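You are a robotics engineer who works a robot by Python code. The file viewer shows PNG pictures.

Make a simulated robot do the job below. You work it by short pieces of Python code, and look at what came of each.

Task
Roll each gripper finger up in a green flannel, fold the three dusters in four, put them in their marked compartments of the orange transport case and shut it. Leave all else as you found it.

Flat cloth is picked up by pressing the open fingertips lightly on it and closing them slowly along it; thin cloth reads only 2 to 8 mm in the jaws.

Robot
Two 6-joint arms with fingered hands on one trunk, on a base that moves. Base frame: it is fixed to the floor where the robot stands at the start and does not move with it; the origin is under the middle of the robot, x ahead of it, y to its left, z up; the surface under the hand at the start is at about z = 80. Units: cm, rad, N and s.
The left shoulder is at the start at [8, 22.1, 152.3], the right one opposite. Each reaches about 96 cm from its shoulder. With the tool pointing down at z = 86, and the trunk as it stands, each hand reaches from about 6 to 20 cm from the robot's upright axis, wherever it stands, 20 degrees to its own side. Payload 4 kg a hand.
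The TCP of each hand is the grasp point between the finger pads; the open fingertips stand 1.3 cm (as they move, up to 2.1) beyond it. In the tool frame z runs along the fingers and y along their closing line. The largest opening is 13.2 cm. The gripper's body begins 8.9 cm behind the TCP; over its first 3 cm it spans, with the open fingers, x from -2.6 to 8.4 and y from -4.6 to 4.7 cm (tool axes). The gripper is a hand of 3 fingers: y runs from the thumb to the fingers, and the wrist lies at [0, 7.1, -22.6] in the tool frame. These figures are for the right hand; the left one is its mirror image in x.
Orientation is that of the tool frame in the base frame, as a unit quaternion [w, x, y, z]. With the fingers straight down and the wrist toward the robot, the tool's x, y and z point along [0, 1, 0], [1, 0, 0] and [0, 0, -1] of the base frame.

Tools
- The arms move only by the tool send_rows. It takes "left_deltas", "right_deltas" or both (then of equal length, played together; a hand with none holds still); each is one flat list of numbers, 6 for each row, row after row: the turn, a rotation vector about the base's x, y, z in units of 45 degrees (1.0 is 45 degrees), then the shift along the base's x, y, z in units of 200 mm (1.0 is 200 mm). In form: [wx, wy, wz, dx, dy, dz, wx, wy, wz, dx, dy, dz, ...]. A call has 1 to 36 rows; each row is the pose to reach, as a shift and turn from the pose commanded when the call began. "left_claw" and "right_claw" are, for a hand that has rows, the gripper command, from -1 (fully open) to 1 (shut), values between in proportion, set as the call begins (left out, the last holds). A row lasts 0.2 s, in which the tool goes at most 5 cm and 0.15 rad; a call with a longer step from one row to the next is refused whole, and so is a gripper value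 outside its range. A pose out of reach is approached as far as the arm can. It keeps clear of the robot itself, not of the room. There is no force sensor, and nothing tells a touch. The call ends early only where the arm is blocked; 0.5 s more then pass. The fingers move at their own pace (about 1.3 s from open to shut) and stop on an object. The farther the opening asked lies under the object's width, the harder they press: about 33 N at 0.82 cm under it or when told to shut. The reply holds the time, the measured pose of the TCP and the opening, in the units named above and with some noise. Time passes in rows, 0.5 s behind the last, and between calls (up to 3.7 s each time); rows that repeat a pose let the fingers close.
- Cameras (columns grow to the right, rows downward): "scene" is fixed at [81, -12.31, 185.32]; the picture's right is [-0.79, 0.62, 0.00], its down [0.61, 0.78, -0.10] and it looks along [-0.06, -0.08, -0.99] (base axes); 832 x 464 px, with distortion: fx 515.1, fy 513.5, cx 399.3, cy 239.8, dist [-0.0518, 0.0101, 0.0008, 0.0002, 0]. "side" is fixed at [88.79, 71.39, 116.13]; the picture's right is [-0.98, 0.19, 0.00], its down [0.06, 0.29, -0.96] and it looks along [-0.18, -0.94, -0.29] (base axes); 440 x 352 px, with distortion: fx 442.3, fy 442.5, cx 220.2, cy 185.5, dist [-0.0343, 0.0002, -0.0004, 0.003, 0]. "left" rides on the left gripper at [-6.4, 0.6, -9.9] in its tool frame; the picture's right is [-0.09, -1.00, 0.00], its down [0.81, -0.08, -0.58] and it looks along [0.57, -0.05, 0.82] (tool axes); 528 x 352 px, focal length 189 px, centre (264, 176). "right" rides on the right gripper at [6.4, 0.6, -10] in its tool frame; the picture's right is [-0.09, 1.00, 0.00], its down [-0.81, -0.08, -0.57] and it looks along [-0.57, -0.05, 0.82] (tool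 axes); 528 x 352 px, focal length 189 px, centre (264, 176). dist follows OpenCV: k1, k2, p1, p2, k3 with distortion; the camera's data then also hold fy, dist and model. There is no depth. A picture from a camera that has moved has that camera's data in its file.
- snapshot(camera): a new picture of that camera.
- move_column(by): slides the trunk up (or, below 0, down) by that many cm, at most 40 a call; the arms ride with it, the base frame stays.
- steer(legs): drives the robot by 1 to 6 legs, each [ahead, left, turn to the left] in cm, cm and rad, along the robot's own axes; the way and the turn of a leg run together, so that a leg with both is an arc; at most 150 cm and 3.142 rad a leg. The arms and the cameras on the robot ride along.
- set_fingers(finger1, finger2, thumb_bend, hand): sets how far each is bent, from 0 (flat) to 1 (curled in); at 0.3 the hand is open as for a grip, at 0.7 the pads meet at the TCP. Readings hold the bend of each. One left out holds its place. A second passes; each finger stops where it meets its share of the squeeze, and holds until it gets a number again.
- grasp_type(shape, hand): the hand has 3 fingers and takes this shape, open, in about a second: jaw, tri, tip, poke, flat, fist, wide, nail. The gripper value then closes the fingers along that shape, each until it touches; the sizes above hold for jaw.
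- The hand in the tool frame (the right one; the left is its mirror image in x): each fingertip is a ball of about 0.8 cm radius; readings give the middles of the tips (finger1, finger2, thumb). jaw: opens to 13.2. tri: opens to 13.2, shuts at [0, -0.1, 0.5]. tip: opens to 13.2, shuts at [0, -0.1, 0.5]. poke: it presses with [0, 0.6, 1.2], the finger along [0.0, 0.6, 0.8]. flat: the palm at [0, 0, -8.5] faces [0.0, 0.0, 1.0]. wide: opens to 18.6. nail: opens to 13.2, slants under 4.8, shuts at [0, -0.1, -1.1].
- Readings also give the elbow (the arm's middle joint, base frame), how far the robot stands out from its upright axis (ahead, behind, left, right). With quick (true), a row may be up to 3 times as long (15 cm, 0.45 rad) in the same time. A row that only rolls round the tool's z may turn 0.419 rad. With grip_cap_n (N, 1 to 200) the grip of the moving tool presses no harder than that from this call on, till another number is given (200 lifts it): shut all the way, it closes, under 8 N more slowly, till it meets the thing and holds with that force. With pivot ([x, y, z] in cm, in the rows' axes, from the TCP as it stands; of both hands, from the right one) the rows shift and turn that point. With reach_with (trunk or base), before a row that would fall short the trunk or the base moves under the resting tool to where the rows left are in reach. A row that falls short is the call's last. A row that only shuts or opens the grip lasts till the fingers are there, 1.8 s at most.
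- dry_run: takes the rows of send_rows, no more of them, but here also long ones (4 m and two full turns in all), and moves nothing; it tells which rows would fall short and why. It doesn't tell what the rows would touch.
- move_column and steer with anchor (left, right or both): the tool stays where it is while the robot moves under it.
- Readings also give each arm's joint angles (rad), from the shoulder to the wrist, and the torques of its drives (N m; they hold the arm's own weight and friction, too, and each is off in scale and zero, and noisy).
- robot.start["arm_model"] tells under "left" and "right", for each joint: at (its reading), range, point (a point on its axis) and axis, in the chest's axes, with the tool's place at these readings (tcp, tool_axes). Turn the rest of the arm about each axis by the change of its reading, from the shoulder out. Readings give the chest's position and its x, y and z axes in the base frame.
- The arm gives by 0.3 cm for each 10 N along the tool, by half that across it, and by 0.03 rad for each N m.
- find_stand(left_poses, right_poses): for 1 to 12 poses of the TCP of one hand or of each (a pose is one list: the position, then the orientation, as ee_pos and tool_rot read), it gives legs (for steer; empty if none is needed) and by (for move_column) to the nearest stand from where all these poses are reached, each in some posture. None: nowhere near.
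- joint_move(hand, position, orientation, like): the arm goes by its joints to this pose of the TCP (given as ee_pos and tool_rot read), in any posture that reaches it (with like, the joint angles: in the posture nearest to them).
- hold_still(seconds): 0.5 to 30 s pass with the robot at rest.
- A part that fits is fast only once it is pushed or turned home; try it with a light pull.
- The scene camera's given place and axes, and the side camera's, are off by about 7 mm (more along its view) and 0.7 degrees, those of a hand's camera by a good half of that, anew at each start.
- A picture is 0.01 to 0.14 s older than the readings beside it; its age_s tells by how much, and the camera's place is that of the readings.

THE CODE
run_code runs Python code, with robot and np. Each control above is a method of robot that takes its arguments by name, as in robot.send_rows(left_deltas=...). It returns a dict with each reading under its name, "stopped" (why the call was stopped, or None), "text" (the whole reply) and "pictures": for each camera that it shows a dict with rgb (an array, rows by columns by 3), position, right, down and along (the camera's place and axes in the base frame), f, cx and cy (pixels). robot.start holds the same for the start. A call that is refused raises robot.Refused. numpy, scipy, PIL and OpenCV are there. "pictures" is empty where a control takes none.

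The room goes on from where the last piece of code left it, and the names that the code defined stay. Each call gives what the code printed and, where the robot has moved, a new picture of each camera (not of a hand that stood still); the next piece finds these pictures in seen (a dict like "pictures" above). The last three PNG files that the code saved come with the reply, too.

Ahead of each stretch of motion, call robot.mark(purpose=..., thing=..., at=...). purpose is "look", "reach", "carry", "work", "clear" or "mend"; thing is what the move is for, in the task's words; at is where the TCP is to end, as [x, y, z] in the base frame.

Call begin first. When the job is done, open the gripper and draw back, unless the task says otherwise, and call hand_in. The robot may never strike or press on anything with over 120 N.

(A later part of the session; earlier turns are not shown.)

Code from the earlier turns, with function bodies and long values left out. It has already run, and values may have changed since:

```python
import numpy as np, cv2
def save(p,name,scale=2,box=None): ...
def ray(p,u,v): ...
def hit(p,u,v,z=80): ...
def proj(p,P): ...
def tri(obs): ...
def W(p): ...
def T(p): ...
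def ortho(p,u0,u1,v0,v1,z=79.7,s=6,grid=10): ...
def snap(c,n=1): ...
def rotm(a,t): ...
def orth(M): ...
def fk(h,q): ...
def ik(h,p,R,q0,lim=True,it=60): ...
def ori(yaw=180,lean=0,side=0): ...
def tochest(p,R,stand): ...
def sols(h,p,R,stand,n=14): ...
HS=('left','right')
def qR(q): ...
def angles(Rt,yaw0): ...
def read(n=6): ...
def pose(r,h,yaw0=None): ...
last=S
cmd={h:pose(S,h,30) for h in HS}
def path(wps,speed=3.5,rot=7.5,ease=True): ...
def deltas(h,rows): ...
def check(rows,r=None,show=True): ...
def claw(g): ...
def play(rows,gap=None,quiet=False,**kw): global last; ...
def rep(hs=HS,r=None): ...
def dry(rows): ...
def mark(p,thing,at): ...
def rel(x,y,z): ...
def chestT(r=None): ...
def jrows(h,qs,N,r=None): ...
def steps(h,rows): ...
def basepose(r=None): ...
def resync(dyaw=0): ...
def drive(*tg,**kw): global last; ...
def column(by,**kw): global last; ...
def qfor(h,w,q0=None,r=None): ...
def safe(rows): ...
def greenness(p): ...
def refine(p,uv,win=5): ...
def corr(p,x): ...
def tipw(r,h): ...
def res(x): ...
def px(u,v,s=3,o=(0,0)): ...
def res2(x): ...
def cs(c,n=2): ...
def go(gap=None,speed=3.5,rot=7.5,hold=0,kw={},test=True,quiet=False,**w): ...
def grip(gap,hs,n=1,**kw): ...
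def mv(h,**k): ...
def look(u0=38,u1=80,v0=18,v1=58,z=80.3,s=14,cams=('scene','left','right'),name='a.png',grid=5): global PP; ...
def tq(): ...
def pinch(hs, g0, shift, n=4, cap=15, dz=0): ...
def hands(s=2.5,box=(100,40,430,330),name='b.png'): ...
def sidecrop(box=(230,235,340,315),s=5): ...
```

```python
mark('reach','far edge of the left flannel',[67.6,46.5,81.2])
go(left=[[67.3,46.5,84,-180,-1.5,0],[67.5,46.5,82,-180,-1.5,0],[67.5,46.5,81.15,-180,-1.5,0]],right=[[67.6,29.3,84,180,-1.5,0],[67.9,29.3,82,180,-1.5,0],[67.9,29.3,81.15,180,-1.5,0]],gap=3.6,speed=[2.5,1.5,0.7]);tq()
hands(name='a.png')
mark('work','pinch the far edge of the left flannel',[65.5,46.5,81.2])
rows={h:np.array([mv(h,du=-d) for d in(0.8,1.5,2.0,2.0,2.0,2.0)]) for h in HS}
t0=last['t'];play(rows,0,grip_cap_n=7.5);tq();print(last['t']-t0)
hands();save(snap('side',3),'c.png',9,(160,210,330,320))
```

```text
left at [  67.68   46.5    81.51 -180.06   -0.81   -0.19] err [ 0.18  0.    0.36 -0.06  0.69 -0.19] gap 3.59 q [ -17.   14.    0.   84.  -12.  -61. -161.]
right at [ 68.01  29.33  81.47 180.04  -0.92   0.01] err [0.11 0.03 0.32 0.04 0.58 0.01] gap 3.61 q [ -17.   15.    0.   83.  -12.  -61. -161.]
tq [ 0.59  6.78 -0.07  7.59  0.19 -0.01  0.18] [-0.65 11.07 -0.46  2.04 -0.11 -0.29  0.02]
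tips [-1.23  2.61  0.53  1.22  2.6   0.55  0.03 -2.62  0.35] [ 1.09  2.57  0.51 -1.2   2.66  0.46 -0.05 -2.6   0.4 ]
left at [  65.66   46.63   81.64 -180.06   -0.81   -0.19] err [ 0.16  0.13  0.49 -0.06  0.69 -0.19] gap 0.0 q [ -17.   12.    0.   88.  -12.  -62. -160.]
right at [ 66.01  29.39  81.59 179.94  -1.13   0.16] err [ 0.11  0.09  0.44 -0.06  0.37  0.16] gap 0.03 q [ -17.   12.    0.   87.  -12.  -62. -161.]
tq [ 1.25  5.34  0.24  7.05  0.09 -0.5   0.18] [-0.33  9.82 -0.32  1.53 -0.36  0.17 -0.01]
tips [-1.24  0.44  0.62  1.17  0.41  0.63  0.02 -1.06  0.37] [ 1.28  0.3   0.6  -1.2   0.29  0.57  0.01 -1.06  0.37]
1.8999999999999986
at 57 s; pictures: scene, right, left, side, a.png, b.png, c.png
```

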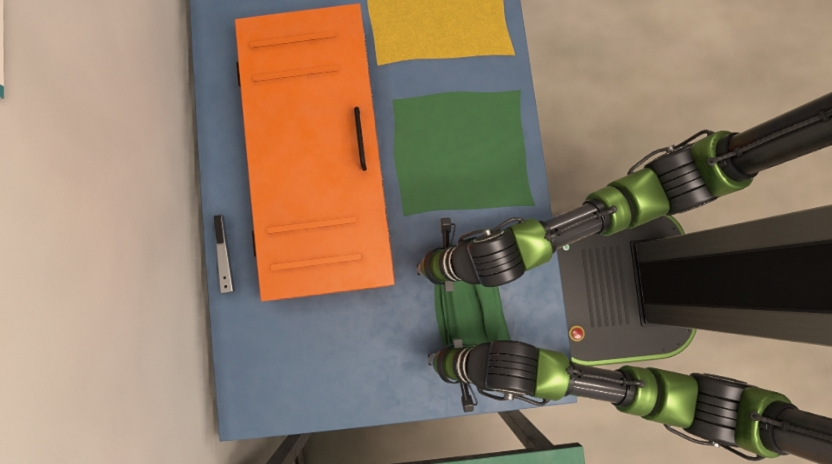

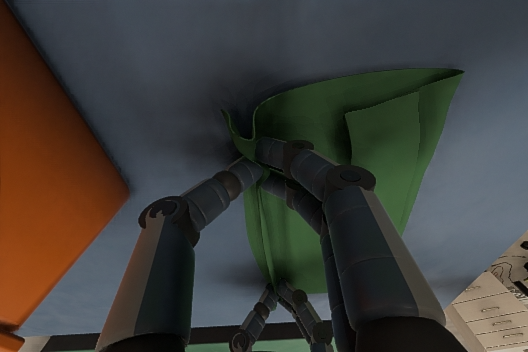

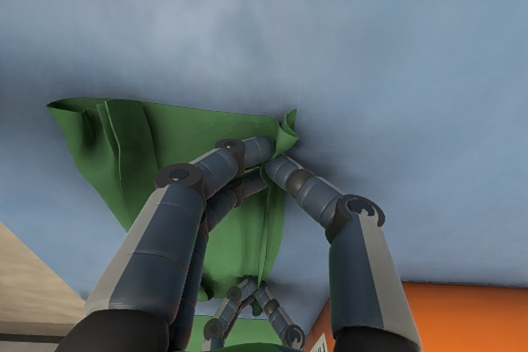

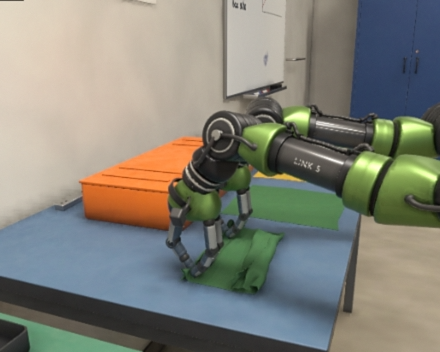

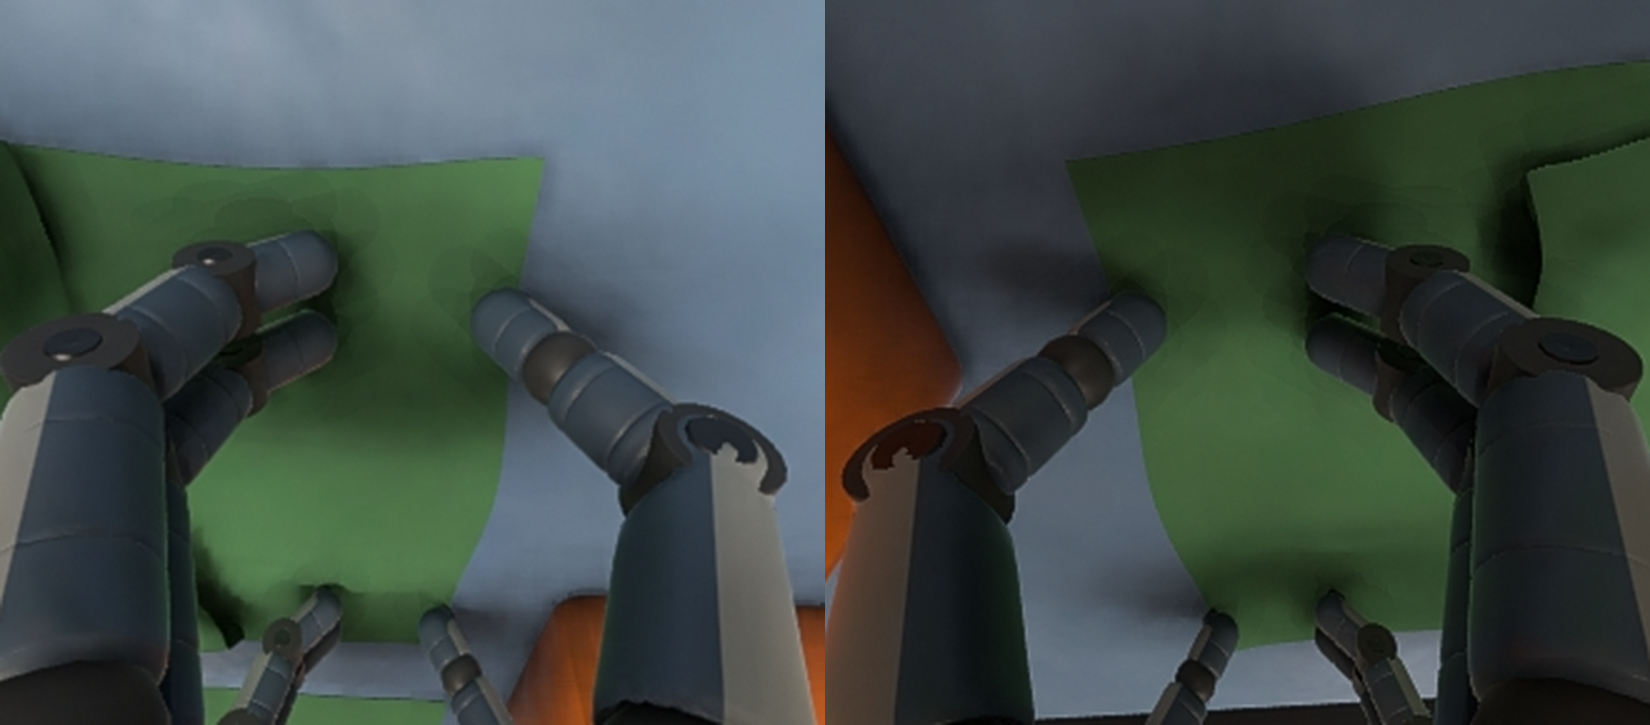

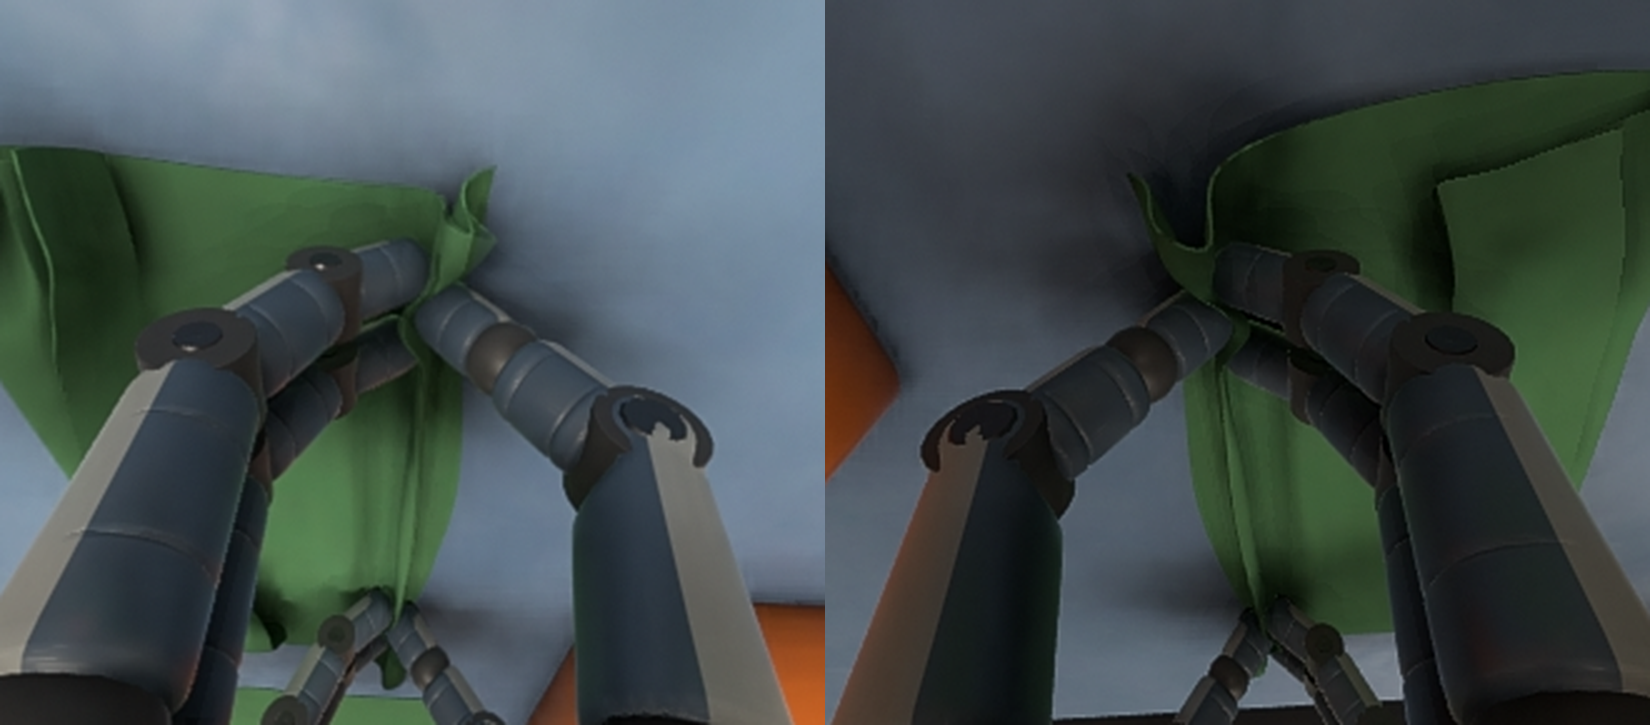

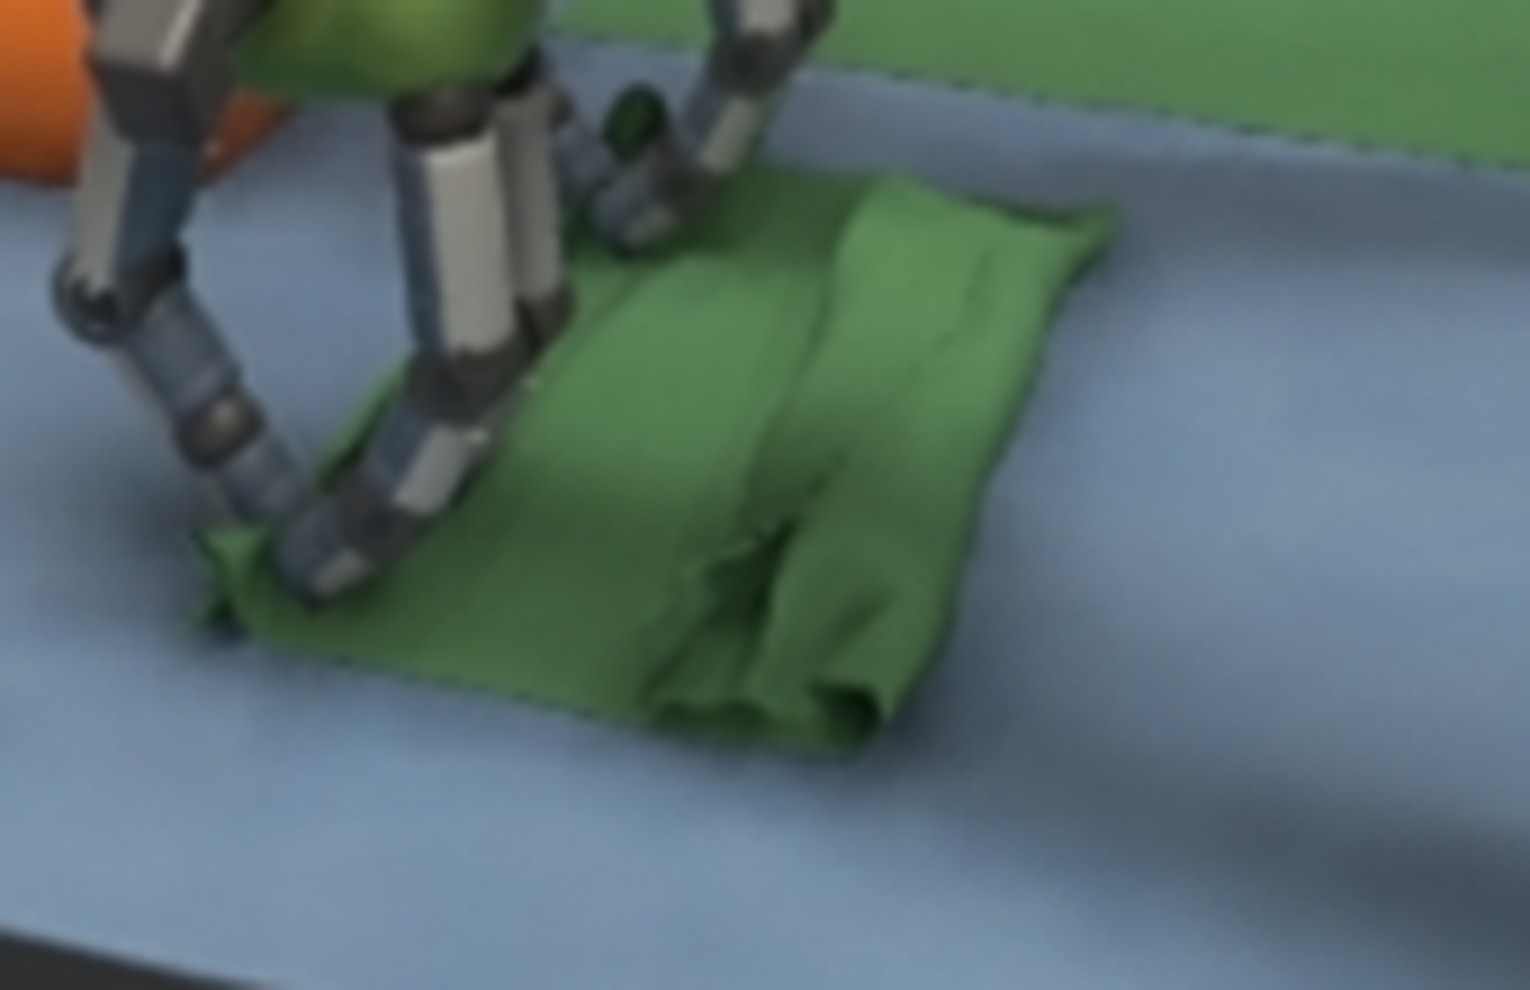

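```python
mark('work','wind the left flannel over the finger',[51.3,46.5,82.4])
def arc(h,dv=0,du=0):
    v=cmd[h][1];y=cmd[h][3]
    return [[u+du,v+dv,z,y,l,0] for u,z,l in[(65.3,84,0),(63,87,3),(58.5,89,10),(54,87.8,18),(51.3,84.8,25),(51.0,82.5,28)]]
go(left=arc('left',du=-0.3),right=arc('right',du=0.4),speed=1.3,rot=4);tq()
hands();save(snap('side',3),'c.png',9,(200,210,350,320))
```

```text
left at [  50.59   46.51   82.52 -179.8    27.91    0.13] err [-0.11  0.01  0.02  0.2  -0.09  0.13] gap 0.0 q [ -36.  -23.    0.  114.  -55.  -43. -118.]
right at [ 51.44  29.31  82.56 180.27  27.92  -0.15] err [ 0.04  0.01  0.06  0.27 -0.08 -0.15] gap 0.03 q [ -35.  -22.    0.  114.  -53.  -41. -121.]
tq [ 0.67  0.13  0.53 12.5  -0.3   0.29  0.18] [-0.19  2.01 -0.35  4.72 -0.64  0.15 -0.07]
tips [-1.19  0.2   0.49  1.21  0.28  0.47 -0.04 -1.    0.39] [ 1.23  0.26  0.51 -1.19  0.41  0.48  0.09 -0.88  0.42]
at 62 s; pictures: scene, right, left, side, b.png, c.png
```

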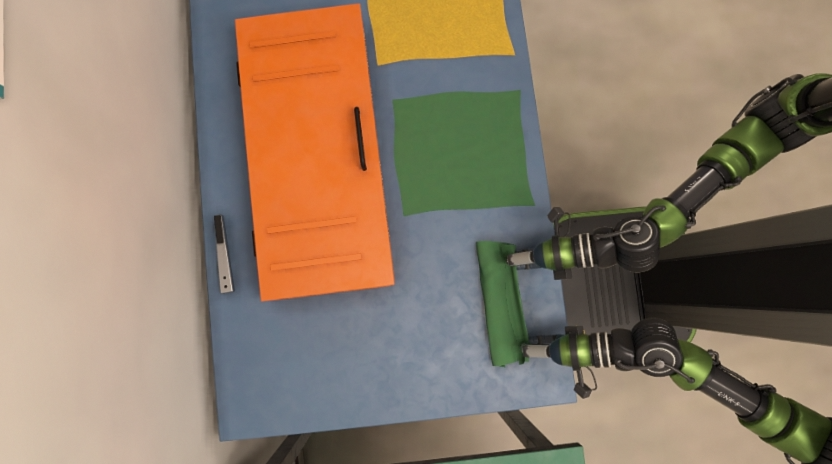

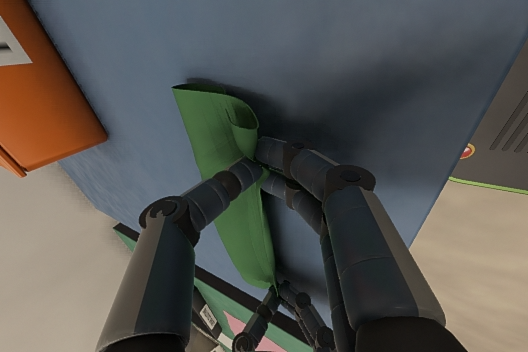

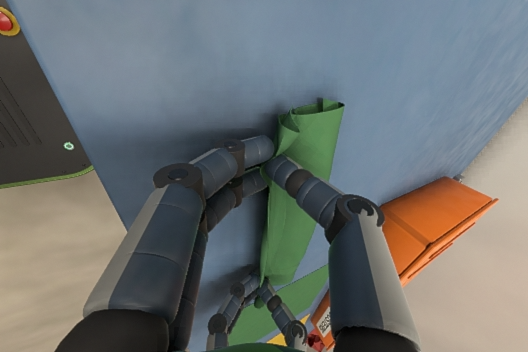

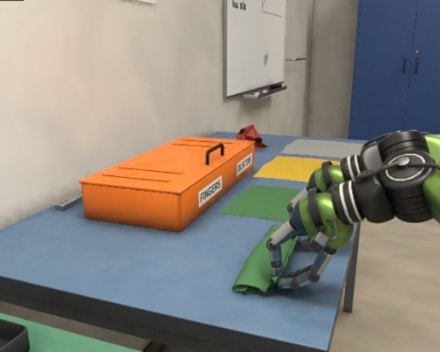

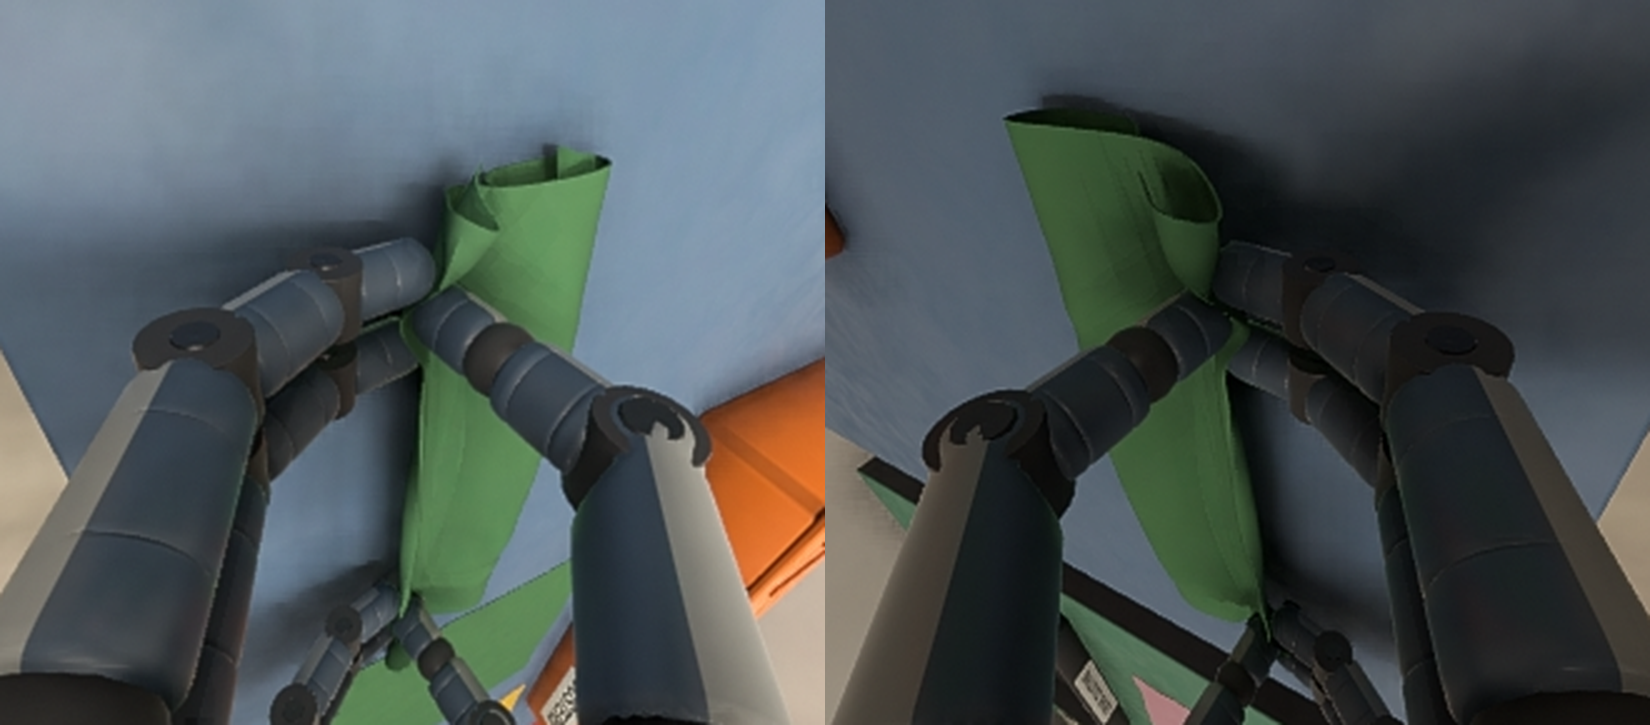

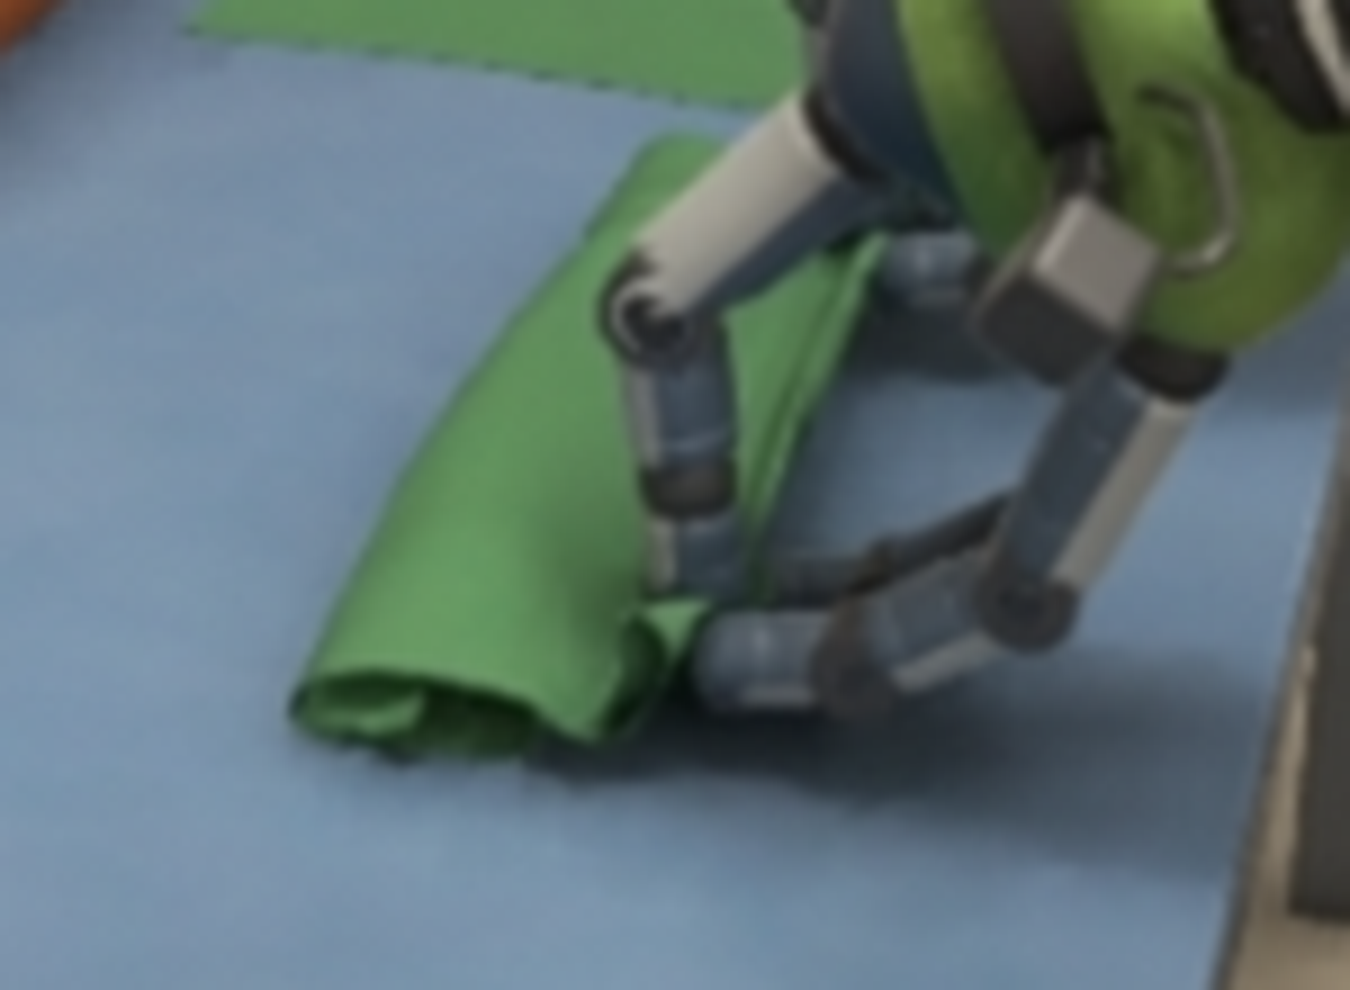

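```python
go(left=[mv('left',u=49.9,z=82.1,lean=18)],right=[mv('right',u=50.4,z=82.1,lean=18)],speed=0.8,rot=4,test=False)
mark('clear','far edge of the left flannel',[53,42,88])
grip(2.4,HS)
go(left=[mv('left',u=49.3,z=85,lean=12),mv('left',u=53,v=42,z=88,lean=0)],right=[mv('right',u=49.8,v=28,z=85,lean=12),mv('right',u=52,v=21,z=90,lean=0,yaw=172)],speed=2)
look(44,66,20,56,s=16);save(snap('side',3),'b.png',9,(200,210,350,320));hands(name='c.png')
```

```text
left at [  49.72   46.47   81.84 -179.99   17.86    0.25] err [-0.18 -0.03 -0.26  0.01 -0.14  0.25] gap 0.0 q [ -33.  -21.    0.  116.  -38.  -49. -133.]
right at [ 50.41  29.33  82.   179.8   18.18  -0.07] err [ 0.01  0.03 -0.1  -0.2   0.18 -0.07] gap 0.03 q [ -32.  -20.    0.  115.  -37.  -48. -135.]
left at [  49.72   46.51   81.85 -179.99   17.86    0.25] err [-0.18  0.01 -0.25  0.01 -0.14  0.25] gap 2.53 q [ -33.  -21.    0.  116.  -38.  -49. -133.]
right at [ 50.4   29.29  82.   179.8   18.18  -0.07] err [-0.   -0.01 -0.1  -0.2   0.18 -0.07] gap 2.41 q [ -32.  -20.    0.  115.  -37.  -48. -135.]
left at [  52.89   42.18   88.06 -179.8    -0.05   -0.16] err [-0.11  0.18  0.06  0.2  -0.05 -0.16] gap 2.55 q [ -30.   -2.    0.  115.  -20.  -78. -151.]
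right at [ 51.88  21.25  89.93 171.84   0.12  -0.19] err [-0.12  0.25 -0.07 -0.16  0.12 -0.19] gap 2.41 q [ -12.   -9.    0.  125.  -13.  -78. -162.]
at 68 s; pictures: scene, right, left, side, a.png, b.png, c.png
```

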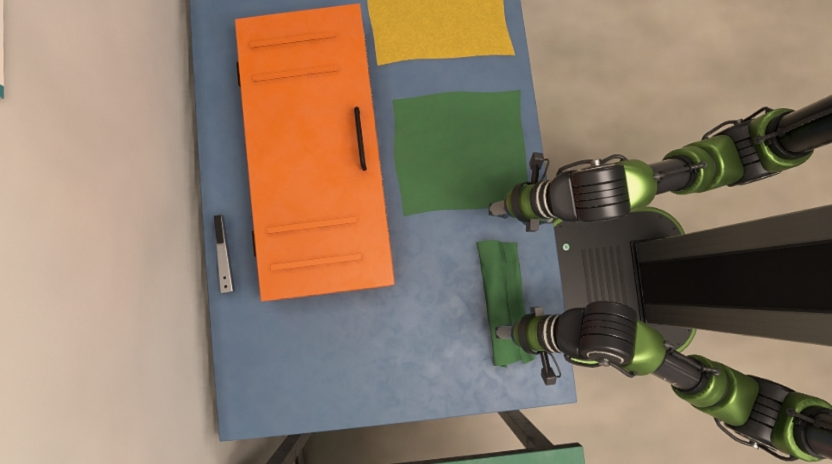

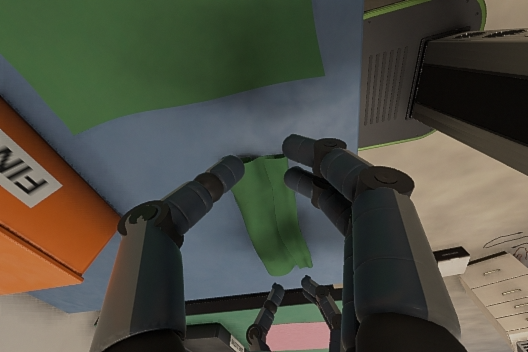

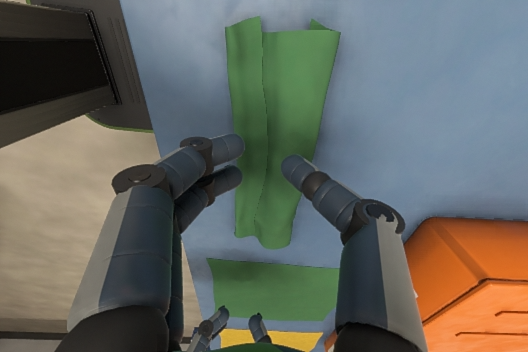

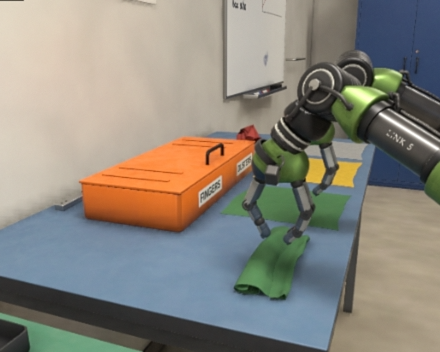

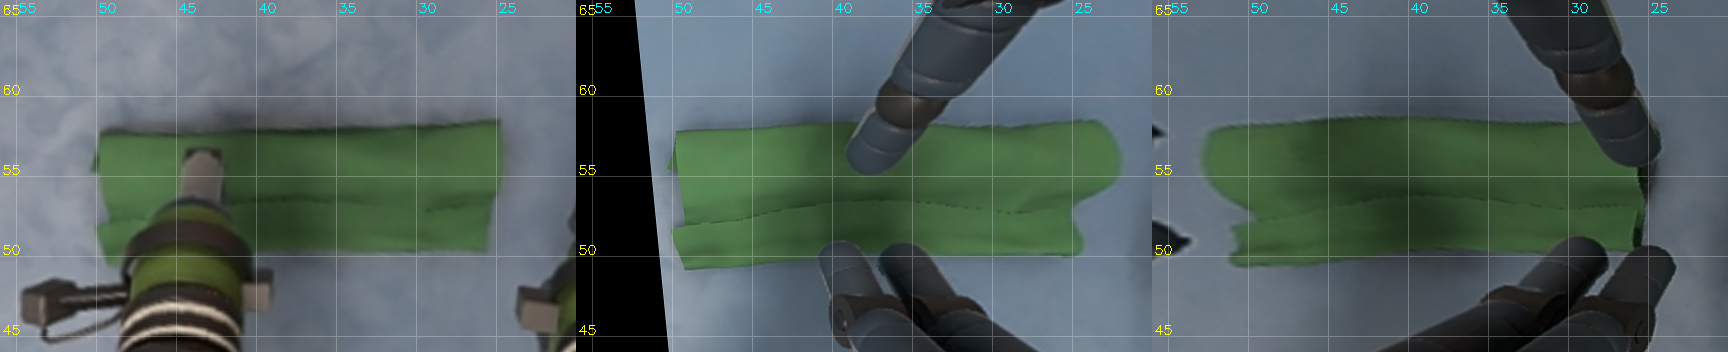

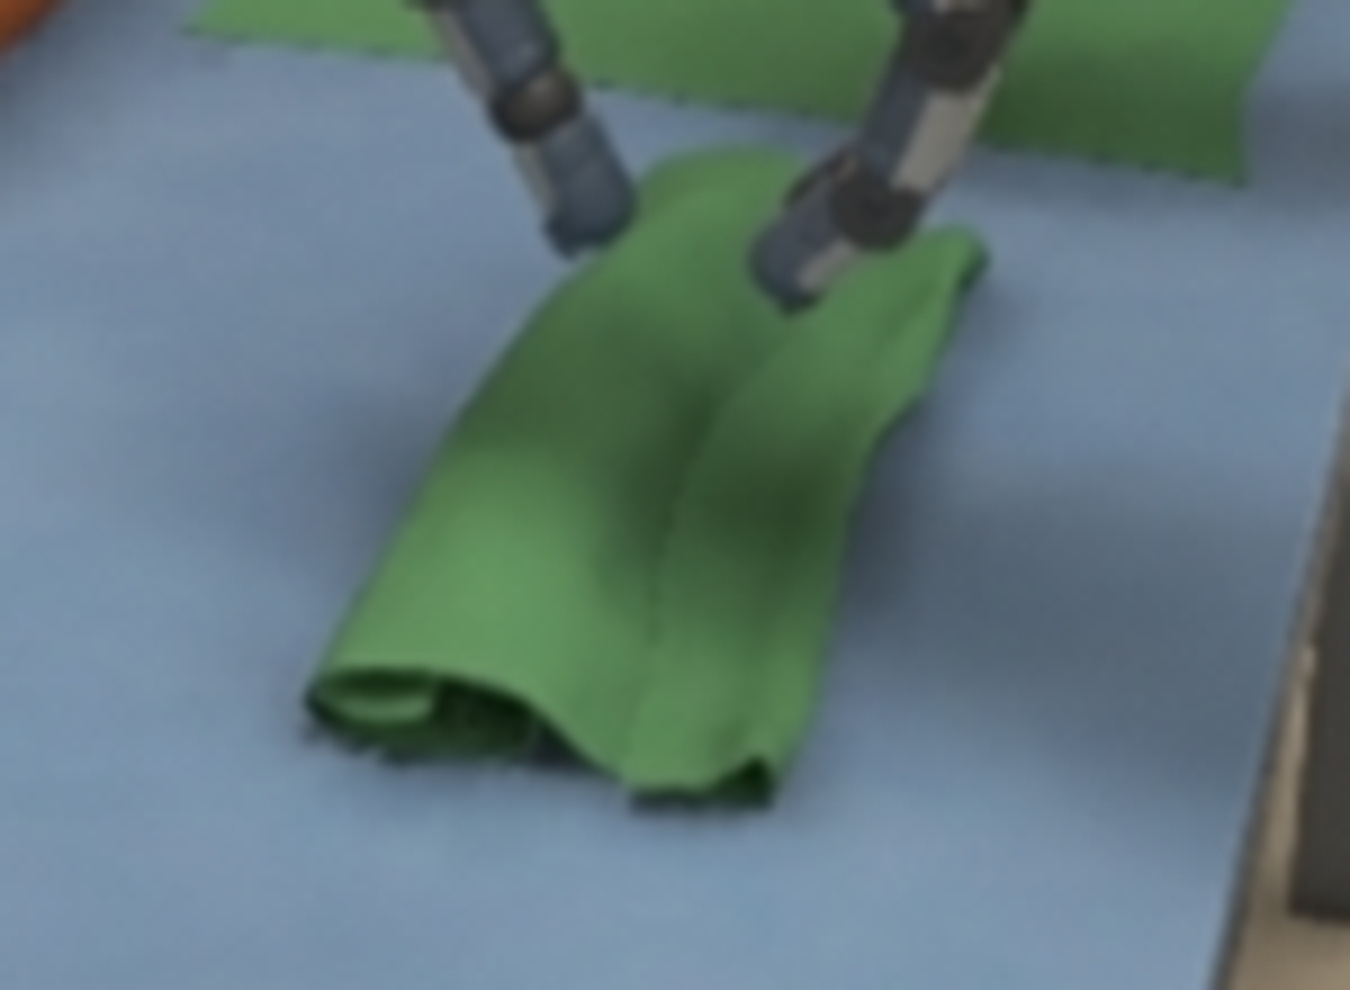

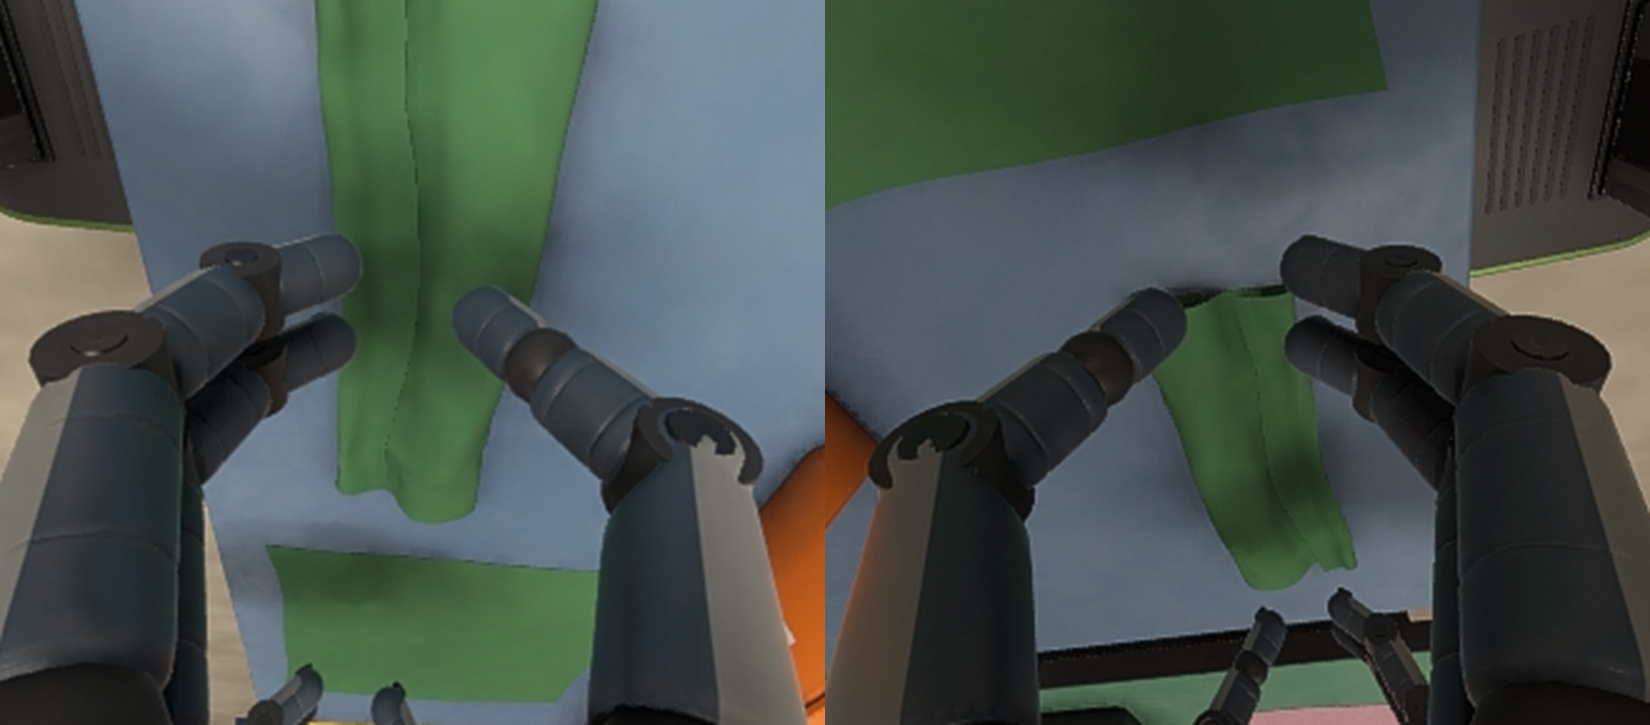

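```python
mark('reach','first rolled finger',[55.6,37.2,81.7])
go(left=[[55.4,37.6,85.5,-178.5,0,0],[55.6,37.2,81.7,-178.5,0,0]],right=[mv('right',v=19,z=92,yaw=168)]*2,gap={'left':3.8},speed=[2.5,1.2]);tq()
mark('work','tuck the loose end under the first roll',[68,40,90])
grip(0,['left'],grip_cap_n=22);tq()
save(snap('side',3),'a.png',9,(200,210,350,320));hands(name='c.png')
```

```text
left at [  55.53   37.41   81.72 -178.88   -0.25   -0.26] err [-0.07  0.21  0.02 -0.38 -0.25 -0.26] gap 3.91 q [ -35.    3.    0.   98.  -24.  -69. -142.]
right at [ 51.91  19.06  91.93 168.1   -0.09  -0.07] err [-0.09  0.06 -0.07  0.1  -0.09 -0.07] gap 2.41 q [  -9.   -8.    0.  128.  -13.  -82. -162.]
tq [ 1.02  6.63  0.28 11.74  0.06  0.76  0.22] [-1.04  6.43 -0.37  4.42 -0.15  0.43  0.11]
tips [-1.23  2.76  0.55  1.2   2.68  0.5   0.02 -2.79  0.35] [ 1.2   1.98  0.5  -1.17  1.9   0.45  0.04 -2.07  0.37]
left at [  55.54   37.44   81.7  -178.88   -0.25   -0.26] err [-0.06  0.24  0.   -0.38 -0.25 -0.26] gap 2.2 q [ -34.    3.    0.   98.  -24.  -69. -142.]
tq [ 0.25  6.42  0.2  12.    0.    0.43  0.25] [-1.11  6.62 -0.42  4.44 -0.15  0.39  0.11]
tips [-1.16  1.89  0.5   1.2   1.94  0.51 -0.03 -2.02  0.4 ] [ 1.2   1.98  0.5  -1.17  1.9   0.45  0.04 -2.07  0.37]
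at 70 s; pictures: scene, right, left, side, a.png, c.png
```

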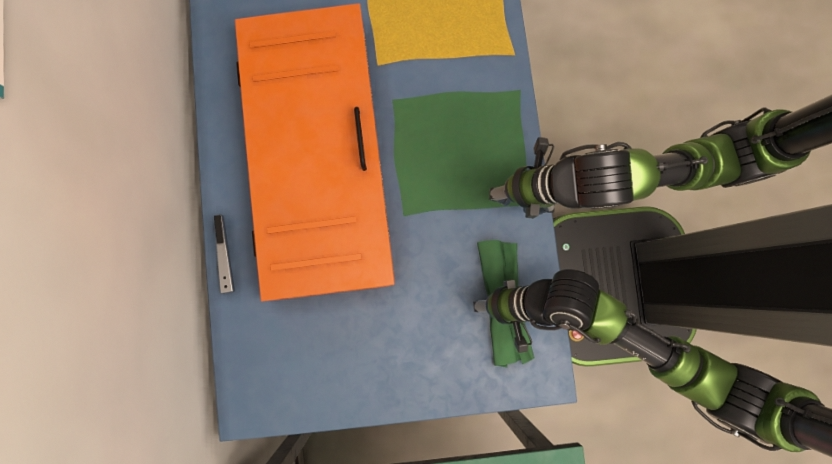

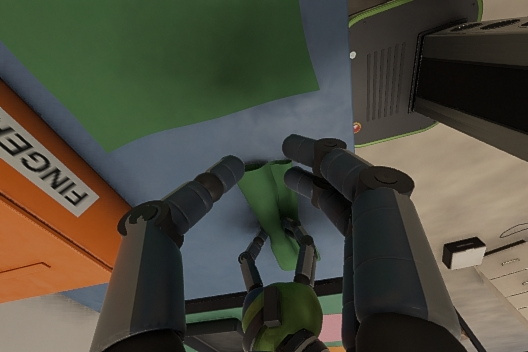

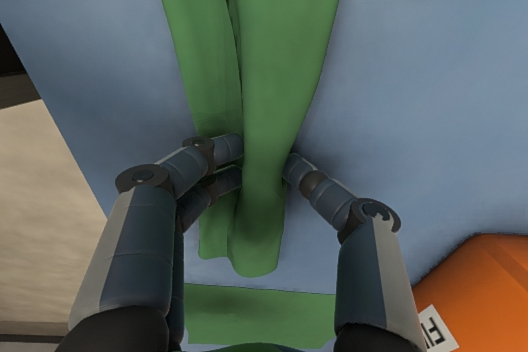

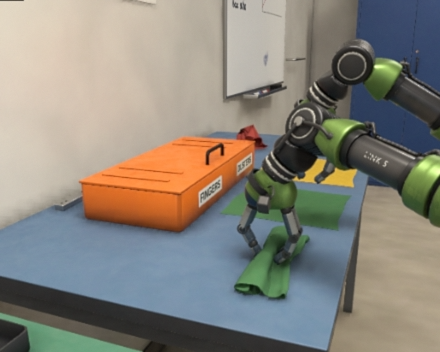

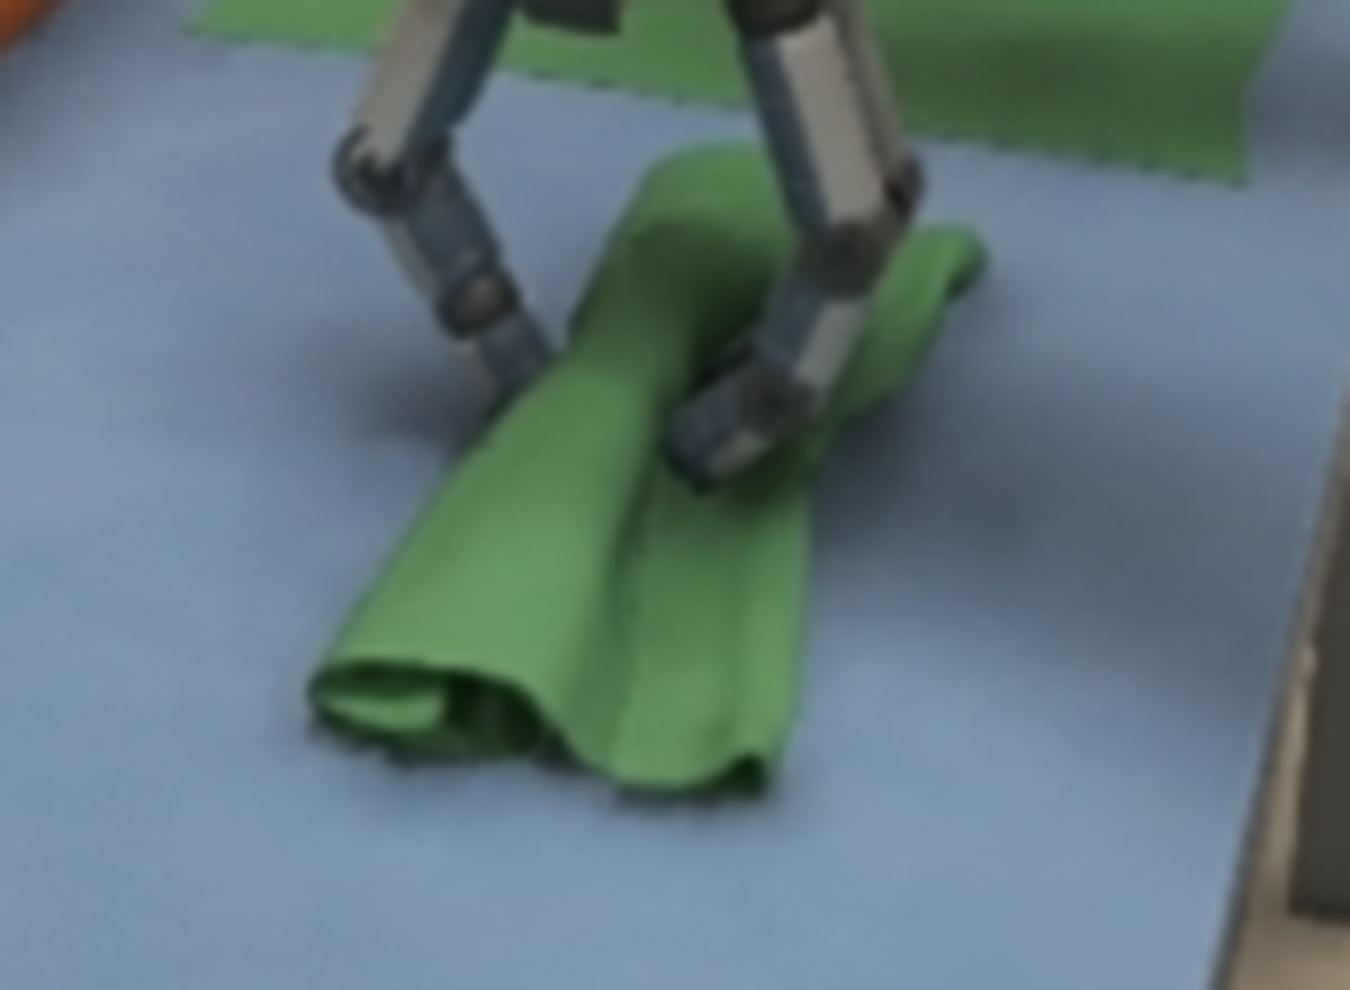

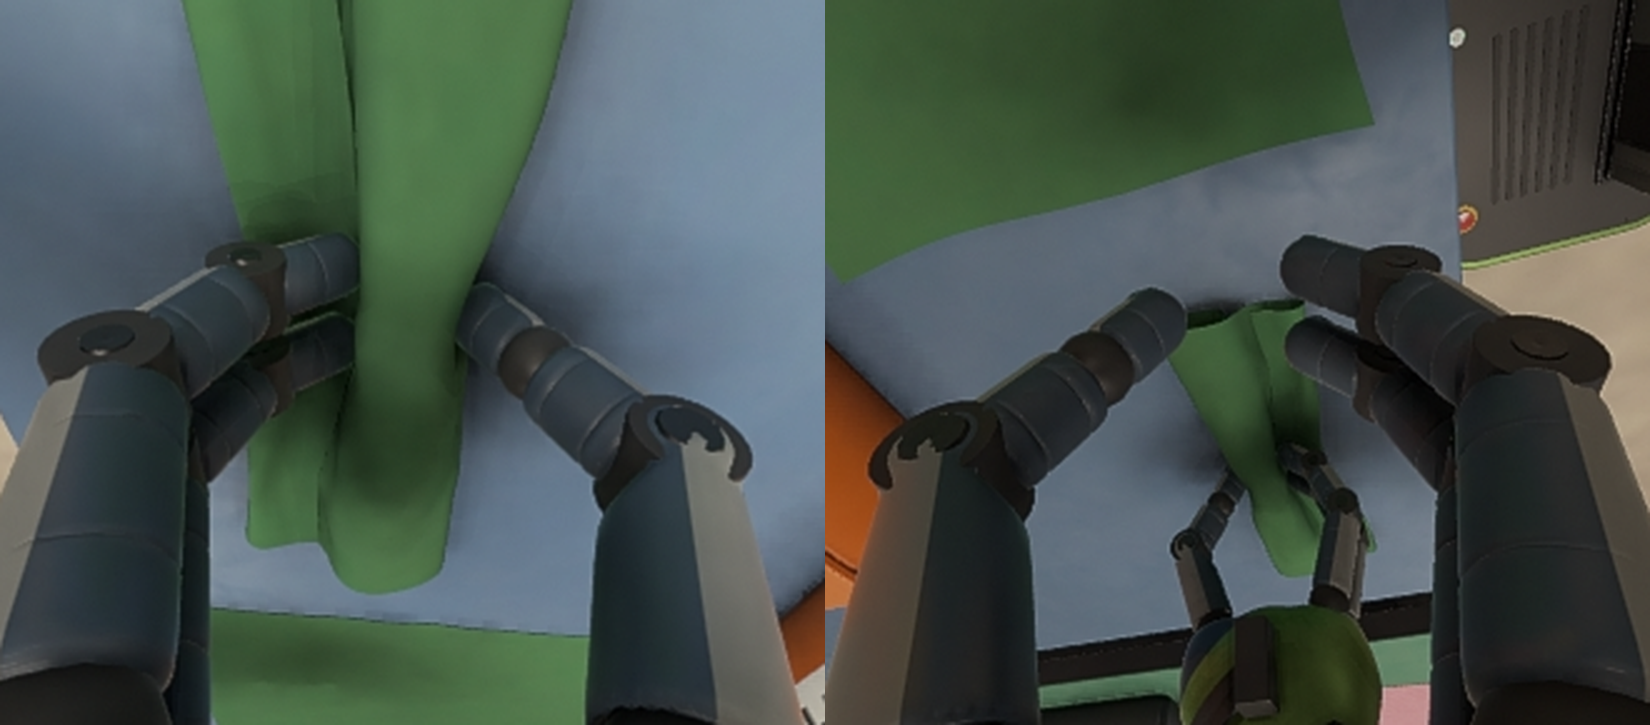

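```python
go(left=[mv('left',z=85,u=56.3),mv('left',u=62,v=38.5,z=89),mv('left',u=68,v=40,z=89.5)],speed=[1.3,2.2,2.2]);tq()
save(snap('side',3),'a.png',9,(160,190,310,310));hands(name='c.png')
```

```text
left at [  67.83   40.03   89.34 -178.88   -0.25   -0.26] err [-0.17  0.03 -0.16 -0.38 -0.25 -0.26] gap 0.02 q [ -24.   20.    0.   90.  -17.  -73. -155.]
tq [ 0.72 10.28  0.06 12.01 -0.04  0.84  0.29] [-1.13  6.83 -0.48  4.33 -0.17  0.4   0.1 ]
tips [-1.21  0.12  0.29  1.18  0.04  0.27  0.06 -0.32  0.12] [ 1.2   1.98  0.5  -1.17  1.9   0.45  0.04 -2.07  0.37]
at 73 s; pictures: scene, left, side, a.png, c.png
```

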